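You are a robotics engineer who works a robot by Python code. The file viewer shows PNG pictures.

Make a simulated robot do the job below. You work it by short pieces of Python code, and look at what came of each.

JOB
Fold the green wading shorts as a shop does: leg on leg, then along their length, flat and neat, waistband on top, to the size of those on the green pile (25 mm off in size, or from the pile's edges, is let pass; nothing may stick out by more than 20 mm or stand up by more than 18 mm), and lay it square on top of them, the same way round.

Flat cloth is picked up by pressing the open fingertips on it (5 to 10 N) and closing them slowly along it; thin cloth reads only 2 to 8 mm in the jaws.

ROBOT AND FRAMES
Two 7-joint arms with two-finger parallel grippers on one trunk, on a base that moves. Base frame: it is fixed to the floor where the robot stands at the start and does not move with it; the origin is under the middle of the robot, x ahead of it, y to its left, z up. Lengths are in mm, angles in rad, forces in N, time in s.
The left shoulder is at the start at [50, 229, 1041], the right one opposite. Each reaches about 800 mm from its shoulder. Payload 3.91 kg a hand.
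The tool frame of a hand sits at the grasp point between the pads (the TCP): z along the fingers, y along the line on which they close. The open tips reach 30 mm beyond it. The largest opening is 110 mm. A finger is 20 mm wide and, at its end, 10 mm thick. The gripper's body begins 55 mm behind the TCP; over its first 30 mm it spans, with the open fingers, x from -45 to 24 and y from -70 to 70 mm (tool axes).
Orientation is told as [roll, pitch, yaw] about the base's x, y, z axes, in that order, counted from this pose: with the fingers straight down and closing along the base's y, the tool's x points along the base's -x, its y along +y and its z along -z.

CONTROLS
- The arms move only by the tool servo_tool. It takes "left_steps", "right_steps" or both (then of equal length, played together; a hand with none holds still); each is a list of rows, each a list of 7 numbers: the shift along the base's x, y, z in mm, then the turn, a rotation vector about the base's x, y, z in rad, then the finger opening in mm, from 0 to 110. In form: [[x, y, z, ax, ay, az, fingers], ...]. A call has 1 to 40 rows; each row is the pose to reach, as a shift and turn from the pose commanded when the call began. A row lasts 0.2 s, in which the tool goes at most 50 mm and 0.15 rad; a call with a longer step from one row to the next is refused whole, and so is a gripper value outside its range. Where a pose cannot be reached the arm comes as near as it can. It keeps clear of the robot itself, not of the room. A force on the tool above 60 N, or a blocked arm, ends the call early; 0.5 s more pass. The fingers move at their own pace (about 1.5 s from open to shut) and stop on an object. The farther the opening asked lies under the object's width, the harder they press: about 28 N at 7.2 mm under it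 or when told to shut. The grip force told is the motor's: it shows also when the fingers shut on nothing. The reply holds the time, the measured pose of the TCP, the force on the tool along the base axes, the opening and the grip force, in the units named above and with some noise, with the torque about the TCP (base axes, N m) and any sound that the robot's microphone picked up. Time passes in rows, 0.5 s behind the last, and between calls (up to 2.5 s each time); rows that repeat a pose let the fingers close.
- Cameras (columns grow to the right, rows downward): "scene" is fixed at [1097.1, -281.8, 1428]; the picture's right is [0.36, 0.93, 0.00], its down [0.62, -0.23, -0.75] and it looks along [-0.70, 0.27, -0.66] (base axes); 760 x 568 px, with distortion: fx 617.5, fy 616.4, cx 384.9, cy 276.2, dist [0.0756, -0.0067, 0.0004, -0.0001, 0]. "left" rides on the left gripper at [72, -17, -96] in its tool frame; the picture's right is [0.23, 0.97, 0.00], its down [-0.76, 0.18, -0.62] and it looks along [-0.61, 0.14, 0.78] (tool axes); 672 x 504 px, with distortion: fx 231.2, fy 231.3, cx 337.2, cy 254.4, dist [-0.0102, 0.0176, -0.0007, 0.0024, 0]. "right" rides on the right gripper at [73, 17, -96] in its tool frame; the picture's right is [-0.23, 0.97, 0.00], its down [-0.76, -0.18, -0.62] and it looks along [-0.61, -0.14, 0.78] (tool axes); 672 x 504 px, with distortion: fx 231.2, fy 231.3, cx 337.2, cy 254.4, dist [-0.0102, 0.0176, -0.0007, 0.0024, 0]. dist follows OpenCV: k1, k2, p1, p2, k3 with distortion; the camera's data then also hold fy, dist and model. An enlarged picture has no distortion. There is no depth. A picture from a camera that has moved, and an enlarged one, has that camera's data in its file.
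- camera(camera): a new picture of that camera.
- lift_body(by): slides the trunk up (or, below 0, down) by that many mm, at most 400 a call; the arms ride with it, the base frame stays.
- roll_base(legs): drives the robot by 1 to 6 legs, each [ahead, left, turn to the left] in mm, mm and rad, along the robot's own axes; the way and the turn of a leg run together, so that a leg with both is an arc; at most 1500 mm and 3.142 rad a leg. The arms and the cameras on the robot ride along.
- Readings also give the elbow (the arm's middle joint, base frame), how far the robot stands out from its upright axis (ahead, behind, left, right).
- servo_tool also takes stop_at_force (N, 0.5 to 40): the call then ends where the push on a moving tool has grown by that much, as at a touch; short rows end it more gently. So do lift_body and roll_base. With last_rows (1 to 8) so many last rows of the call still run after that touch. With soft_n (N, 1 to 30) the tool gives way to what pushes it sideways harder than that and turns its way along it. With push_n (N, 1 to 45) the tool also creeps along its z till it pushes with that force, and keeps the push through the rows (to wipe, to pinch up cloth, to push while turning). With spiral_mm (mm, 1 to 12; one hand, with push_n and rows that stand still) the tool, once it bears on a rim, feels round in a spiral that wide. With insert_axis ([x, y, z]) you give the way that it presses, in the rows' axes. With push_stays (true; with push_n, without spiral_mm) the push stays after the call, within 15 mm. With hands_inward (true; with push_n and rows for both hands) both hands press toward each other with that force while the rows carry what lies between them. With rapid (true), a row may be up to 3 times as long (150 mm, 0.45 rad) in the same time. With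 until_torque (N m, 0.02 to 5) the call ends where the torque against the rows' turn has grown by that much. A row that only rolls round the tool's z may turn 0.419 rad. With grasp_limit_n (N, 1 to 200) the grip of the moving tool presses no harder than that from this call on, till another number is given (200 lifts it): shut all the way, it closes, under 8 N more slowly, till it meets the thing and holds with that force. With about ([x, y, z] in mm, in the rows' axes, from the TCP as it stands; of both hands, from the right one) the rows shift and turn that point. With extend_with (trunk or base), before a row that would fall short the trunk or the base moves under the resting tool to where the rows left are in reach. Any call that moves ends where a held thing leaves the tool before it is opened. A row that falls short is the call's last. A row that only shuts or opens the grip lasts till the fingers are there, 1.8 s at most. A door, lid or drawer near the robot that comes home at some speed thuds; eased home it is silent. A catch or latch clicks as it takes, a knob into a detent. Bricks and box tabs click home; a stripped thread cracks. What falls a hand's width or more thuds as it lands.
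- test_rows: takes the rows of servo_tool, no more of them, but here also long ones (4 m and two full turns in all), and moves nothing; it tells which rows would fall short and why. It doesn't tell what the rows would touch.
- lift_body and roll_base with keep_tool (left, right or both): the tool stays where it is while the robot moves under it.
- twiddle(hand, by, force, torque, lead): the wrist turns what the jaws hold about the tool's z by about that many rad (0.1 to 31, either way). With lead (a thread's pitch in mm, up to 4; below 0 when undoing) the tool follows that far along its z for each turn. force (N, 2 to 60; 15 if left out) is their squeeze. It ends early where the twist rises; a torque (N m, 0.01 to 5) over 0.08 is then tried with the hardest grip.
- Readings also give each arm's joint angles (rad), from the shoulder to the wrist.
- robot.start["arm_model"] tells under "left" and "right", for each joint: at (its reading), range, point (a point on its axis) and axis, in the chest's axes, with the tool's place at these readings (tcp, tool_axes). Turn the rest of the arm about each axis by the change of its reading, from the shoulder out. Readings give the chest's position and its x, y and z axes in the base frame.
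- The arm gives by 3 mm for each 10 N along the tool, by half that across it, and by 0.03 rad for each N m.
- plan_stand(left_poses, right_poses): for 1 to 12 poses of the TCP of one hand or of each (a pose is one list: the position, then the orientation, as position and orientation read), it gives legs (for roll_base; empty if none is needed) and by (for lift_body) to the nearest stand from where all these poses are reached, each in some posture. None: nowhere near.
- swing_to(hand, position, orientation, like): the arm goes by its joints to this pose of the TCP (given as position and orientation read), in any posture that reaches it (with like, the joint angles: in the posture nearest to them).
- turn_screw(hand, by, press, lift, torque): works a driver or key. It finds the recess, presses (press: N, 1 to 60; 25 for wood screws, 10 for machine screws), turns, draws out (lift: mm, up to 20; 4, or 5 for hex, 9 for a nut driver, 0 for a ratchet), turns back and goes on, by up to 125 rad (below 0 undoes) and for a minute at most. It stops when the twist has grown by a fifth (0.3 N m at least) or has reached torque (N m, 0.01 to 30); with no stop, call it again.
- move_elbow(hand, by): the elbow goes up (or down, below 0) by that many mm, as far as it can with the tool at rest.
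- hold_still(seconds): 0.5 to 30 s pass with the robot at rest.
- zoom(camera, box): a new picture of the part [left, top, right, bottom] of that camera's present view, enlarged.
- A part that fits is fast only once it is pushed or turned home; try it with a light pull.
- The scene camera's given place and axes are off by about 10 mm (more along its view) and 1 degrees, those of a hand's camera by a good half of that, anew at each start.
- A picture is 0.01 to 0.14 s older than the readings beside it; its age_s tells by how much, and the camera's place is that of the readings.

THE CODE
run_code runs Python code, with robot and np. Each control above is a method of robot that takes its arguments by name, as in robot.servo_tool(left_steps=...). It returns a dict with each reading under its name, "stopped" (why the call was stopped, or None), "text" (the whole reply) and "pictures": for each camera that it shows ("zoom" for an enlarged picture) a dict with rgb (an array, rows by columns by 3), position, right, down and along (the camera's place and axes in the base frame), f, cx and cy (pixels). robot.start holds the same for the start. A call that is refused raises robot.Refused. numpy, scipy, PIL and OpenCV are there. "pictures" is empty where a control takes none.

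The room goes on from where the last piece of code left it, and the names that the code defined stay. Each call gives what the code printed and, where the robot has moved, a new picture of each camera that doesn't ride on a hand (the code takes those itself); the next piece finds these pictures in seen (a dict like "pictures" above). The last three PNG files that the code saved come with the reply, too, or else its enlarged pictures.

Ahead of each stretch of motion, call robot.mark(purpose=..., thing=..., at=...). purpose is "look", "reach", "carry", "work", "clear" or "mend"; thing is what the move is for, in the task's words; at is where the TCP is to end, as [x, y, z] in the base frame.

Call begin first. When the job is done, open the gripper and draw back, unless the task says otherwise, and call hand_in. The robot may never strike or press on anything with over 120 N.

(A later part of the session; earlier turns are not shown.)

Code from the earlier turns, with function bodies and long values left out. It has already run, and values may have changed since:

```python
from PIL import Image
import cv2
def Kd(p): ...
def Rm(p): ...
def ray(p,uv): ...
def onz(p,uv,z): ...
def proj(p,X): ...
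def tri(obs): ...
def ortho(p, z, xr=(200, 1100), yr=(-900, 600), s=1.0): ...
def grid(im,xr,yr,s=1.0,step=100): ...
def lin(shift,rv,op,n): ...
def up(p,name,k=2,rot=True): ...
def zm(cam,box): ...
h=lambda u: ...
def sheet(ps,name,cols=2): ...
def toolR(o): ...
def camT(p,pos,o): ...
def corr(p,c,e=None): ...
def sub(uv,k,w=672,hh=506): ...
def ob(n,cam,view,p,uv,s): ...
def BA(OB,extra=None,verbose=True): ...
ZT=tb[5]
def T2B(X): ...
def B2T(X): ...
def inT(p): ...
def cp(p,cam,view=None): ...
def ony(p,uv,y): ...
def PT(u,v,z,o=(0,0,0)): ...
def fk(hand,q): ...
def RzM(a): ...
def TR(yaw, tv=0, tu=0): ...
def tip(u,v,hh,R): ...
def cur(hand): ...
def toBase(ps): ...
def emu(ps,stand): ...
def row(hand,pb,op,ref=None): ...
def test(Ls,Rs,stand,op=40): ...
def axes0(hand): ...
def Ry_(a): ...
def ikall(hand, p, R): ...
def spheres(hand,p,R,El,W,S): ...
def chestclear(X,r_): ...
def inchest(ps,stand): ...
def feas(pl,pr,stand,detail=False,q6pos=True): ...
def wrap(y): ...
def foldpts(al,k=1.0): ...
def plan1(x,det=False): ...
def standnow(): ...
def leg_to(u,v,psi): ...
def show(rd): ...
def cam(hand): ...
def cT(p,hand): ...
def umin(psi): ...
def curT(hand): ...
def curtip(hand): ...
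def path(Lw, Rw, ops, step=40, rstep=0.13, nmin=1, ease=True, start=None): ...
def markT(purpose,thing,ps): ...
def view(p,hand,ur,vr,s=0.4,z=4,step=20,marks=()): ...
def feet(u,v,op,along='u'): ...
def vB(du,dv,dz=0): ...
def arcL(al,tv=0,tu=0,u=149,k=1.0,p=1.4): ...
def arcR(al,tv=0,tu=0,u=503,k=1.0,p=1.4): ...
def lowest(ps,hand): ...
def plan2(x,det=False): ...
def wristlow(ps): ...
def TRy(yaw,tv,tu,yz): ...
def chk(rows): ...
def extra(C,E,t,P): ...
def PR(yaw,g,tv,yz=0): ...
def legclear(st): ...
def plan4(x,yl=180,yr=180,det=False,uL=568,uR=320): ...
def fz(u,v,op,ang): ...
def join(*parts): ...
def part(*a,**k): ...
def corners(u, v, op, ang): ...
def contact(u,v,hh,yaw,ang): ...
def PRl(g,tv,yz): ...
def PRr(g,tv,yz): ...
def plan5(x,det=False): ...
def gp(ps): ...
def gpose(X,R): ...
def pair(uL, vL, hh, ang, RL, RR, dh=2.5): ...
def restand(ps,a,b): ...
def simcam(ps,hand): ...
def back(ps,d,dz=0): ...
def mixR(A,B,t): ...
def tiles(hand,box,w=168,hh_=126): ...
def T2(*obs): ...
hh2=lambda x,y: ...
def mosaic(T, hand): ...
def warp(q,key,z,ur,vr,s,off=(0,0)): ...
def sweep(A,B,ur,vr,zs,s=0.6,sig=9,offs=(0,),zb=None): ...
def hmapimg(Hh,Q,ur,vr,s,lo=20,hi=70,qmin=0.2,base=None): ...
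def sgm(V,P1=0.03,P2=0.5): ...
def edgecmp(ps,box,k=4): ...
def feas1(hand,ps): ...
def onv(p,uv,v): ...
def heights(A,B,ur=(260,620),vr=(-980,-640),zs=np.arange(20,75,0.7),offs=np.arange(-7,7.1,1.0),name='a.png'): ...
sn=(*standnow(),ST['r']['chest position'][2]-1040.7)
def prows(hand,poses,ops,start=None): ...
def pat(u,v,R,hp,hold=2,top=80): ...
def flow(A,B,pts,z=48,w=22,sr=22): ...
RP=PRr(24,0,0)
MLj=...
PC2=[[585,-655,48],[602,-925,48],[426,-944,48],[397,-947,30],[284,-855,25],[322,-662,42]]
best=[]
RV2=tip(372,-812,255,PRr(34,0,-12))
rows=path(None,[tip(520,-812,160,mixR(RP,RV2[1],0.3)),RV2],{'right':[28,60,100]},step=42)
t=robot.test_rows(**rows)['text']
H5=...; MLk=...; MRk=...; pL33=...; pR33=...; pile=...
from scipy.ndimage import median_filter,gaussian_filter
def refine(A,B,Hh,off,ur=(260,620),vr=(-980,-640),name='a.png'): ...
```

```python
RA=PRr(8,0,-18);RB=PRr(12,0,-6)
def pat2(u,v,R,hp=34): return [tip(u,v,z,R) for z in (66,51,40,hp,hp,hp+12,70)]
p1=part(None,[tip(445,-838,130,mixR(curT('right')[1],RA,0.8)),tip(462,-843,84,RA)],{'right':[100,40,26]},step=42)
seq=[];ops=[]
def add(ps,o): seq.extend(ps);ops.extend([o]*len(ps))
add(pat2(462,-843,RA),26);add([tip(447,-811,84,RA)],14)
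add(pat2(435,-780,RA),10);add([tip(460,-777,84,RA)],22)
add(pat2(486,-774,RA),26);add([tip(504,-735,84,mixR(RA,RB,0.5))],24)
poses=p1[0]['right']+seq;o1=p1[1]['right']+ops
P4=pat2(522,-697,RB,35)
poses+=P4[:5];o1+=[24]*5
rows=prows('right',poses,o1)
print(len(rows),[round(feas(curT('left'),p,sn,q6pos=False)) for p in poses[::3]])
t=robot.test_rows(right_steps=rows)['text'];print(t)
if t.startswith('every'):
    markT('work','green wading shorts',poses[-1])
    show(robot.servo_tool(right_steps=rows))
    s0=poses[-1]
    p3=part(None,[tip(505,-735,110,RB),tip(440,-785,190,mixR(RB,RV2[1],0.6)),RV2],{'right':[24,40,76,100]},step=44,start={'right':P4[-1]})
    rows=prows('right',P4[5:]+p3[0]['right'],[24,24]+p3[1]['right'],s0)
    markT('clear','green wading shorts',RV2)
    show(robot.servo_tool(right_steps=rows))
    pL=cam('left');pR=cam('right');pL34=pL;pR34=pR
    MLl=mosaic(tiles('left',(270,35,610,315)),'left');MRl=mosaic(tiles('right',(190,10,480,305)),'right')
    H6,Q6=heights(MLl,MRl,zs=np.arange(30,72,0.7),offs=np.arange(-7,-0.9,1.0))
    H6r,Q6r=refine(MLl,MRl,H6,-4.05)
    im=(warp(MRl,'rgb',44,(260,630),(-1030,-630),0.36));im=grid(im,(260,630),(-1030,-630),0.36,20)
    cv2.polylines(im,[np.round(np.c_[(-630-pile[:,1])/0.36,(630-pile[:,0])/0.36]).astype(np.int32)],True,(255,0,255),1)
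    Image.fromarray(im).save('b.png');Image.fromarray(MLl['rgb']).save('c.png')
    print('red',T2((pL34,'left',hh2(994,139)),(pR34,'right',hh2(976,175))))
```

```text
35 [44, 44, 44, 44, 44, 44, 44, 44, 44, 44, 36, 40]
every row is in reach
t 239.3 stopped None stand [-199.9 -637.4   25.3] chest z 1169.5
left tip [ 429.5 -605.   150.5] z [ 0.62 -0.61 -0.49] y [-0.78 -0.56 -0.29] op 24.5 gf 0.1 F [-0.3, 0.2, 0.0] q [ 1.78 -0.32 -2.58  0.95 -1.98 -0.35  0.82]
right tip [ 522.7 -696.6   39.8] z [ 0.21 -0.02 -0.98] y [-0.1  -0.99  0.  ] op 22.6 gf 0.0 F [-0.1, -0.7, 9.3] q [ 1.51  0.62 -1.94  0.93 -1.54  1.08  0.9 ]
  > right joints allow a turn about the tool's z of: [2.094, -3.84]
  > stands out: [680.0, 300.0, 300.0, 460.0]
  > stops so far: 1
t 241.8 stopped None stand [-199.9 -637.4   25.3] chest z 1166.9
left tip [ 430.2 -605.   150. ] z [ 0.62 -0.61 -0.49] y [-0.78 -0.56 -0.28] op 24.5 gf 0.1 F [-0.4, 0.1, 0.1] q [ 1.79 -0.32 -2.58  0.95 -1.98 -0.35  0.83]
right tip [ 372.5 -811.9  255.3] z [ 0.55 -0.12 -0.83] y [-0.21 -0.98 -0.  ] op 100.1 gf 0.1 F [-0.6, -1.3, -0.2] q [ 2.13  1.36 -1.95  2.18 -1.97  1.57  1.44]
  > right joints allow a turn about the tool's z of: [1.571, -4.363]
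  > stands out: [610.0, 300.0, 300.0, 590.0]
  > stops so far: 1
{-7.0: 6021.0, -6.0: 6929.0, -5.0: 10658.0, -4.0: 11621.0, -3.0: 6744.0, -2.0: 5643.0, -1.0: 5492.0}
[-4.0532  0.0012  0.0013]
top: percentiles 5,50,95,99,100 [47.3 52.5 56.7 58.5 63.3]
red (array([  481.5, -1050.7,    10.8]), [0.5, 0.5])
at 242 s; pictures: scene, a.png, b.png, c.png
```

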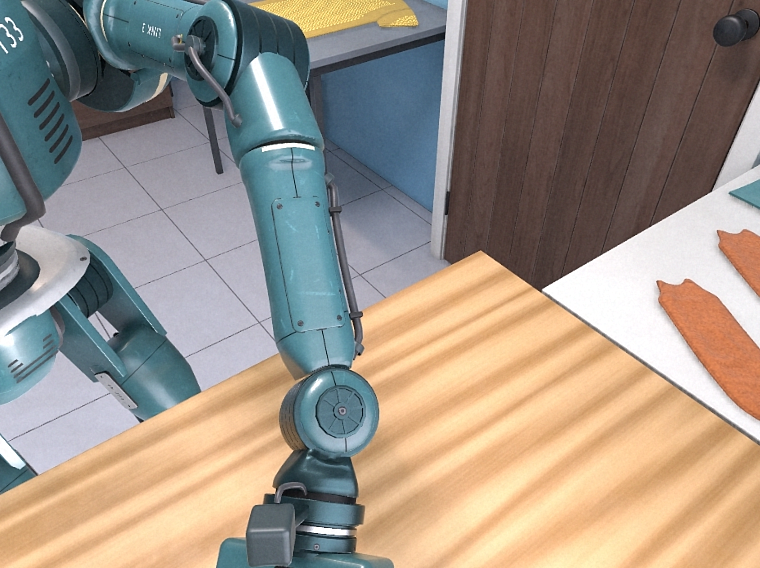

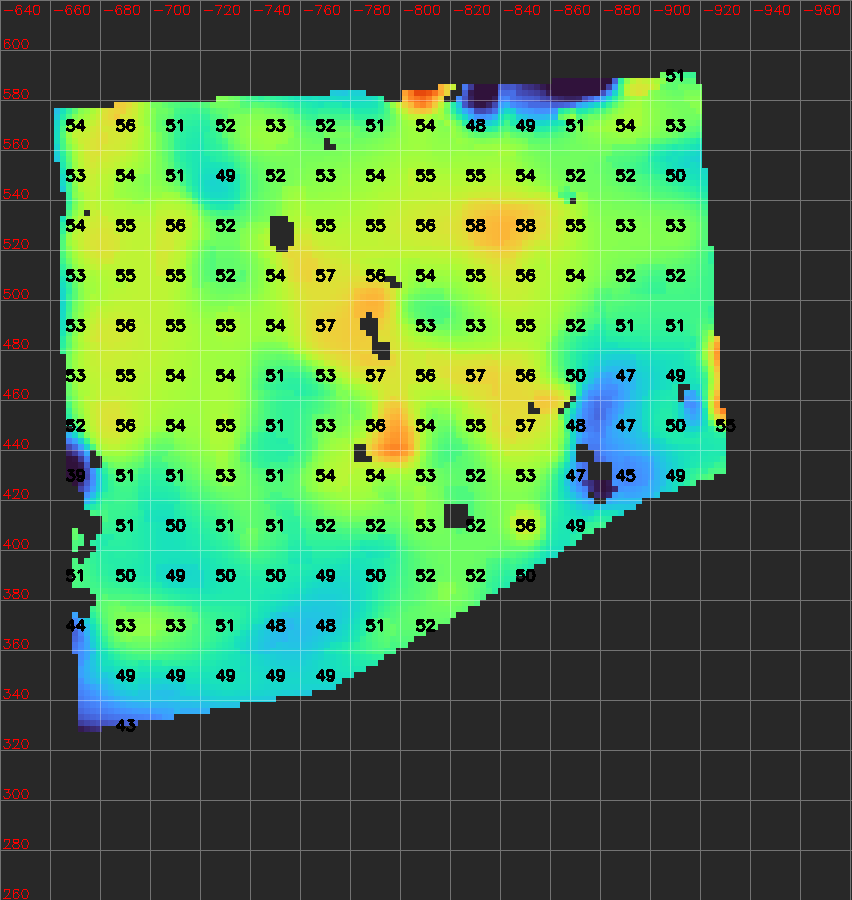

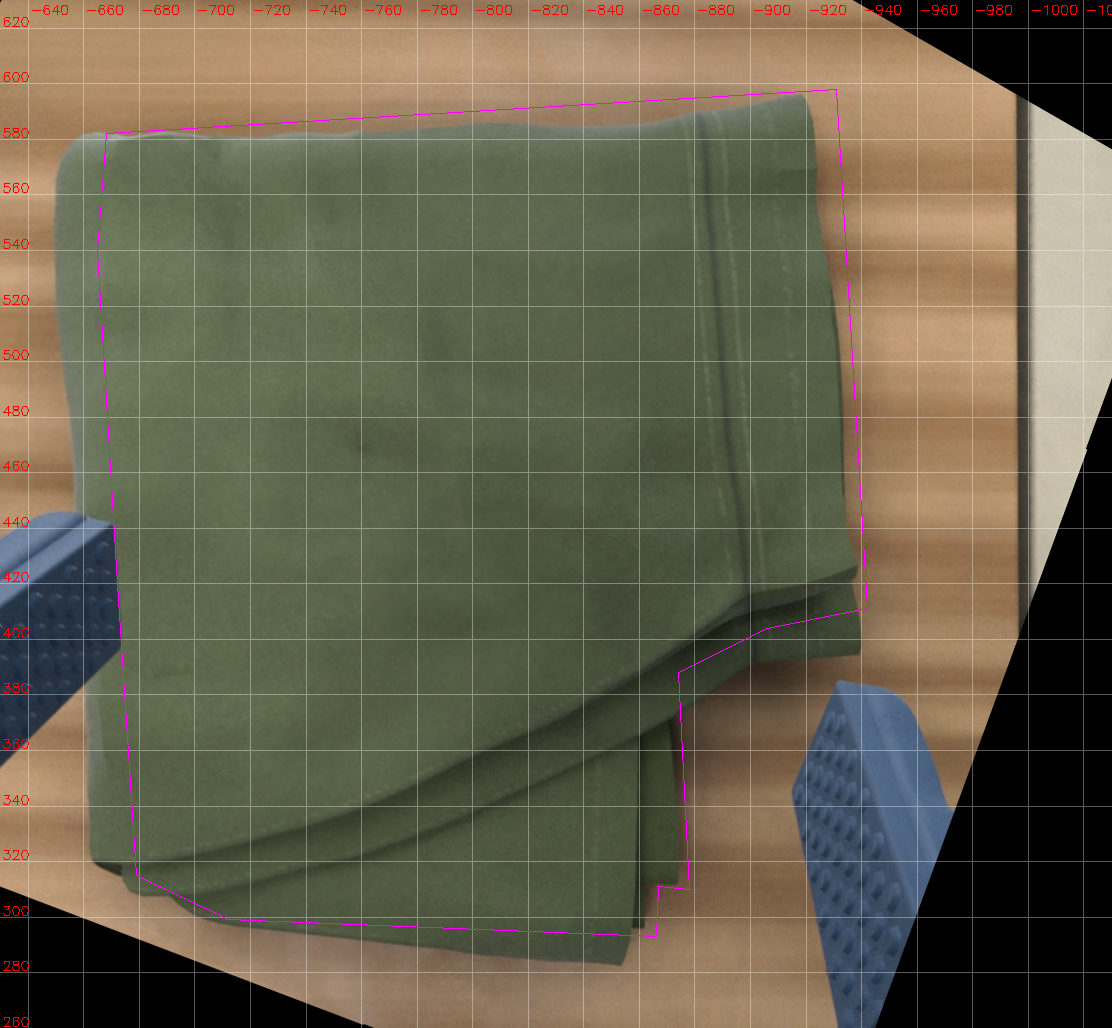

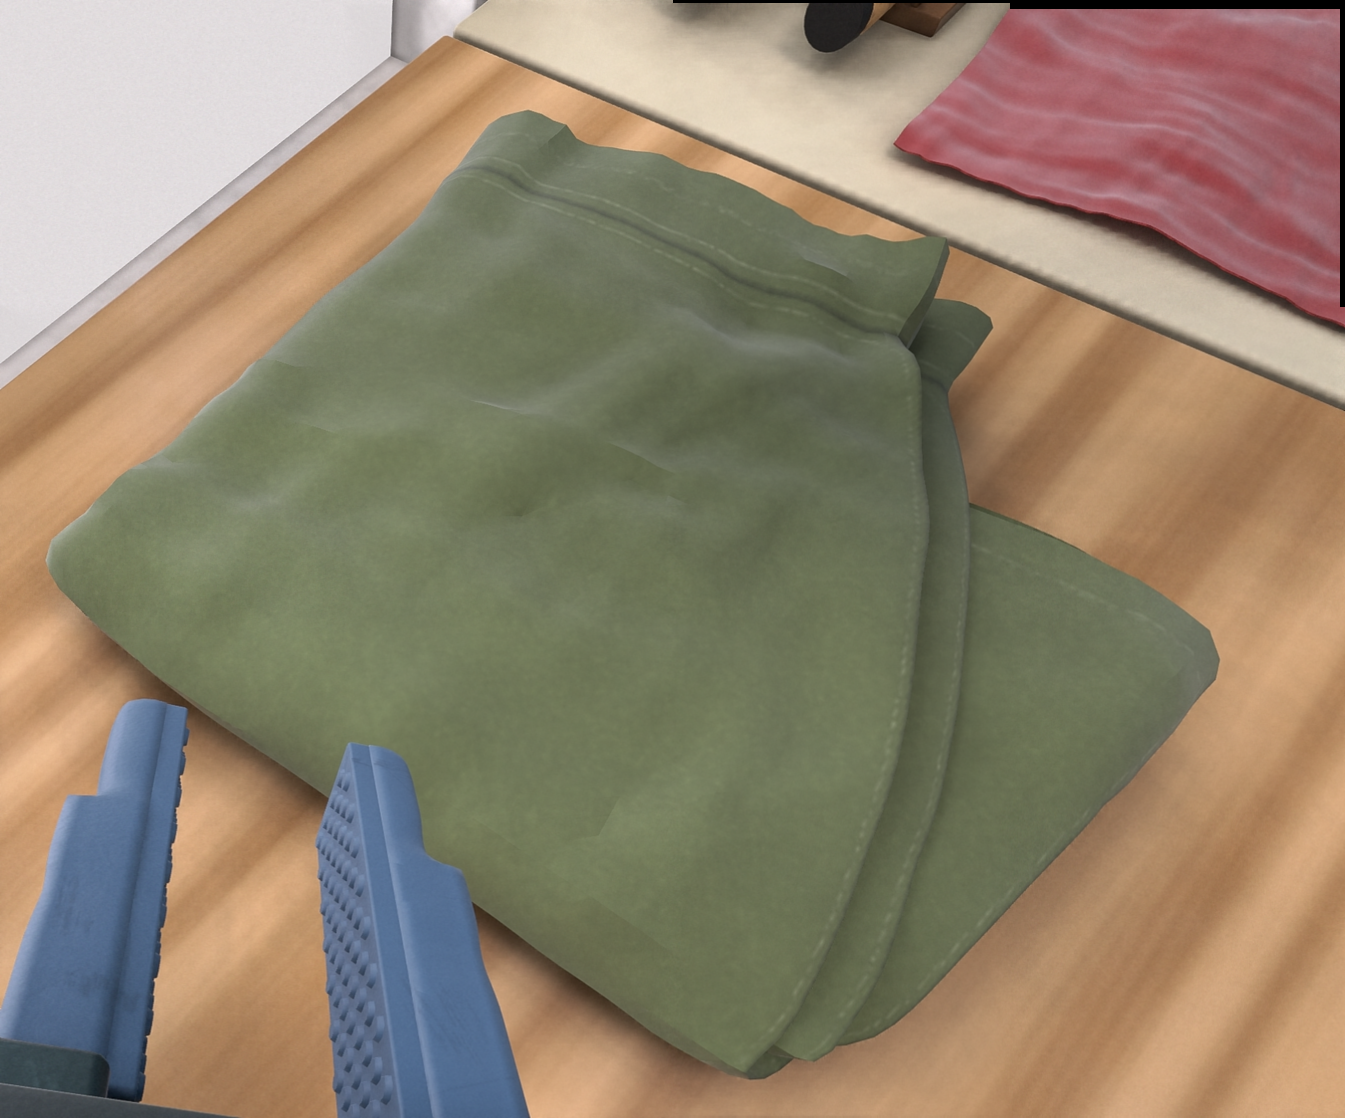

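```python
def fromortho(q,u,v,z=44): return proj(q,[[u,v,ZT+z]])[0][0]
for nm,l,r_ in (('top waist corner',(947,238),(426.5,-938.5)),('lower waist corner',(992,324),(394.5,-940)),('hem corner',(1216,680),(283,-853)),('near fold corner',(747,1072),(320,-663)),('far waist kink',(566,126),(569,-924))):
    X,res=tri([(MLl,l),(MRl,fromortho(MRl,*r_))]);print(nm,(X-[0,0,ZT]).round(1),res)
ours=np.array([(580,-660),(565,-652),(530,-652),(450,-658),(380,-662),(320,-663),(308,-680),(297,-712),(280,-854),(396,-945),(425,-937),(500,-933),(595,-919)],float)
for ang in (1.4,2.4,3.3):
    M=RzM(np.radians(-ang))[:2,:2];a=ours@M.T;b=pile@M.T
    print(ang,'size ours',np.ptp(a,axis=0).round(),'pile',np.ptp(b,axis=0).round(),'edges',(a.max(0)-b.max(0)).round(),(b.min(0)-a.min(0)).round())
```

```text
top waist corner [ 425.6 -934.2   56.4] [1.5, 1.5]
lower waist corner [ 398.1 -944.7   30.9] [2.2, 2.2]
hem corner [ 280.7 -855.1   24.9] [1.9, 1.9]
near fold corner [ 321.8 -660.5   37.4] [2.6, 2.6]
far waist kink [ 567.2 -921.9   50.7] [2.0, 2.0]
1.4 size ours [313. 290.] pile [303. 274.] edges [-3. 13.] [13.  3.]
2.4 size ours [312. 287.] pile [302. 271.] edges [-2. 13.] [12.  2.]
3.3 size ours [311. 286.] pile [301. 269.] edges [-2. 15.] [12.  2.]
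at 242 s; pictures: none, as the robot has not moved
```

```python
LF=tip(330,-500,230,curT('left')[1]); rows=path([LF],None,{'left':[24,100]},step=40)
t=robot.test_rows(**rows); print(t['text'] if isinstance(t,dict) else t)
print(len(rows['left_steps']), rows['left_steps'][0], rows['left_steps'][-1])
```

```text
every row is in reach
6 [-12.610821878525371, 7.191178161146922, 8.004553061531055, 3.389435470076279e-17, 1.1990363458446596e-16, 1.132075349439147e-18, 31.6] [-126.10821878525417, 71.91178161146945, 80.0455306153101, 3.389435470076279e-17, 1.1990363458446596e-16, 1.132075349439147e-18, 100.0]
at 242 s; pictures: scene
```

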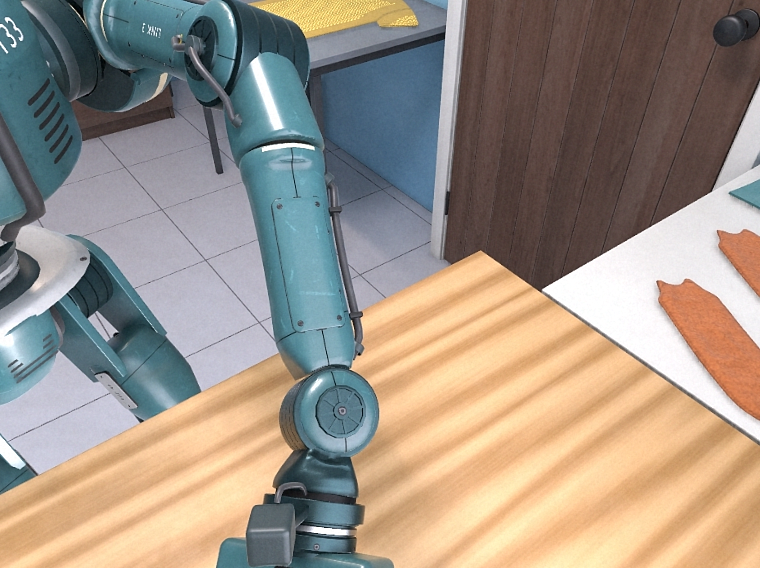

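```python
markT('clear','green wading shorts',LF)
show(robot.servo_tool(**rows))
from PIL import Image
for h in ('right','left'):
    r=robot.camera(camera=h)
    p=r['pictures'][h]
    Image.fromarray(np.asarray(p['rgb']).astype(np.uint8)).resize((1344,1008),Image.LANCZOS).save(f'final_{h}.png')
```

```text
t 243.4 stopped None stand [-199.9 -637.4   25.2] chest z 1166.7
left tip [ 330.  -500.   230.3] z [ 0.62 -0.61 -0.49] y [-0.77 -0.57 -0.28] op 99.8 gf 0.0 F [-0.4, -0.1, -0.2] q [ 2.06  0.23 -2.36  1.63 -2.1  -0.19  0.64]
right tip [ 372.8 -812.1  254.8] z [ 0.55 -0.12 -0.83] y [-0.21 -0.98 -0.  ] op 100.1 gf 0.0 F [-0.6, -1.2, -0.1] q [ 2.13  1.36 -1.95  2.18 -1.97  1.57  1.44]
  > left joints allow a turn about the tool's z of: [4.189, -2.618]
  > stands out: [590.0, 300.0, 350.0, 590.0]
  > stops so far: 1
at 243 s; pictures: scene, final_right.png, final_left.png
```

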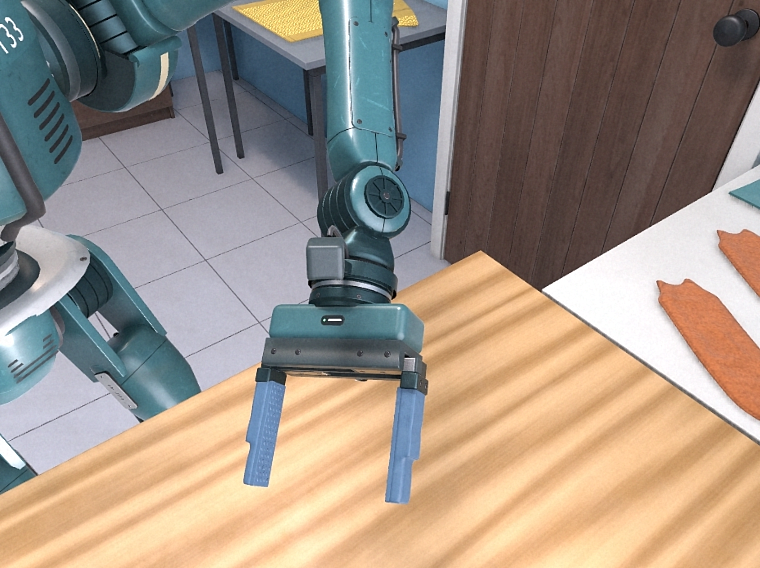

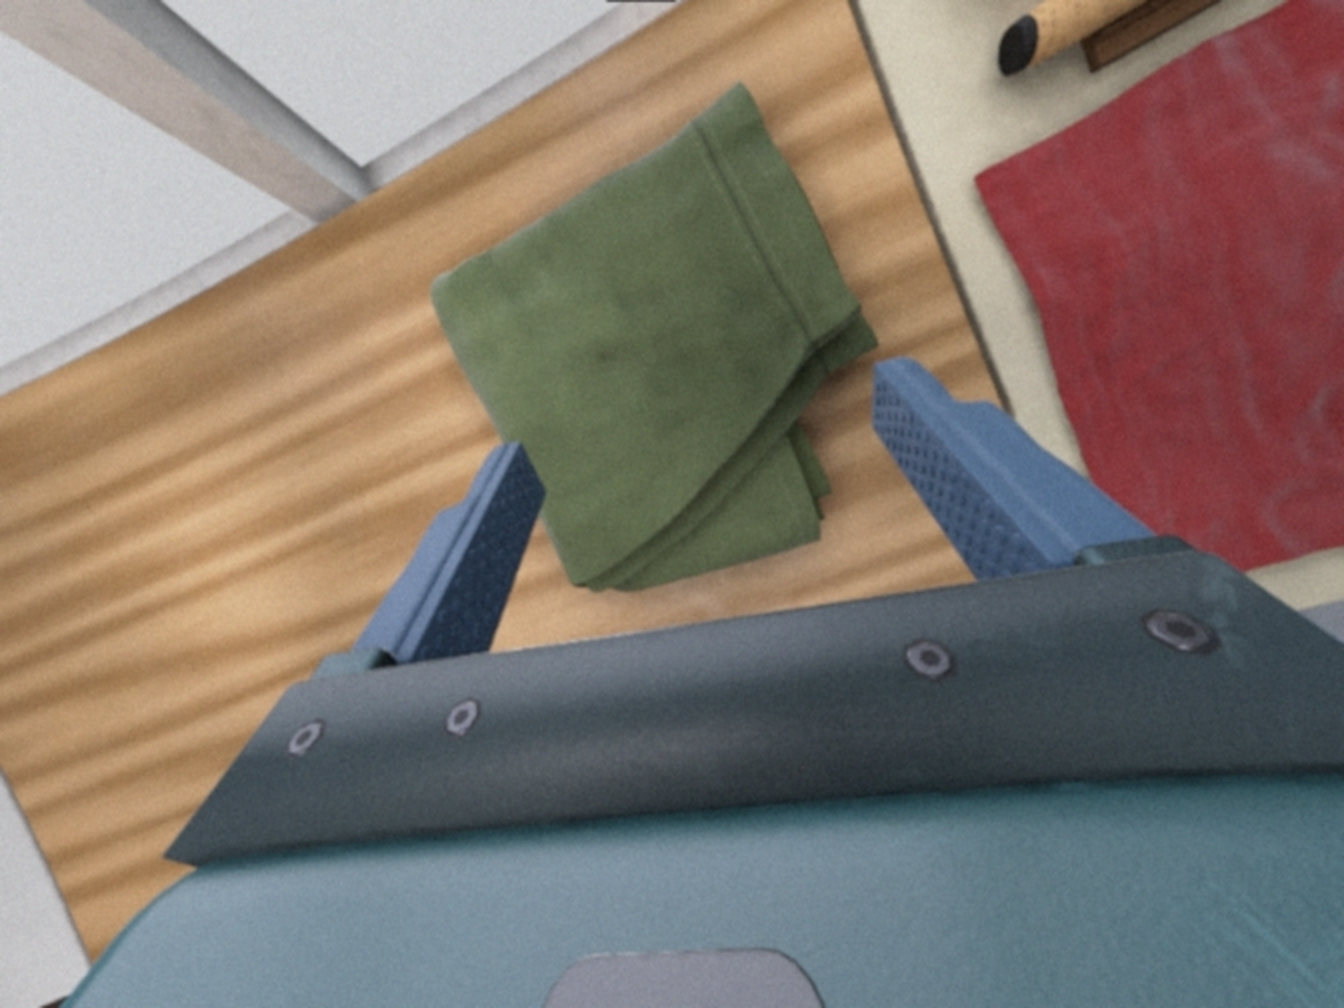

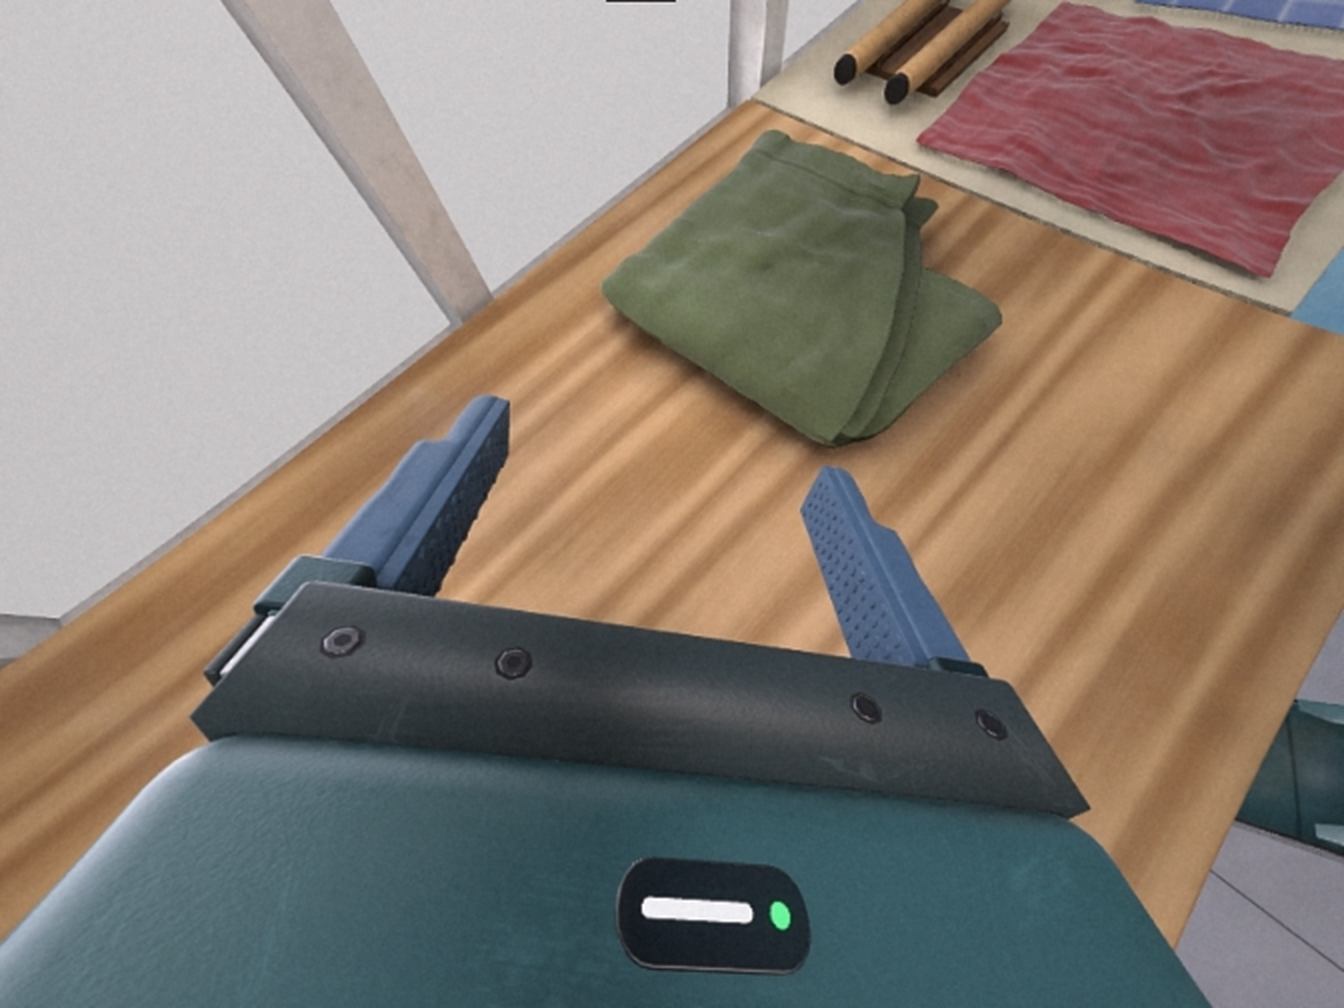

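Request:
hand_in()

```text
Handed in.
```

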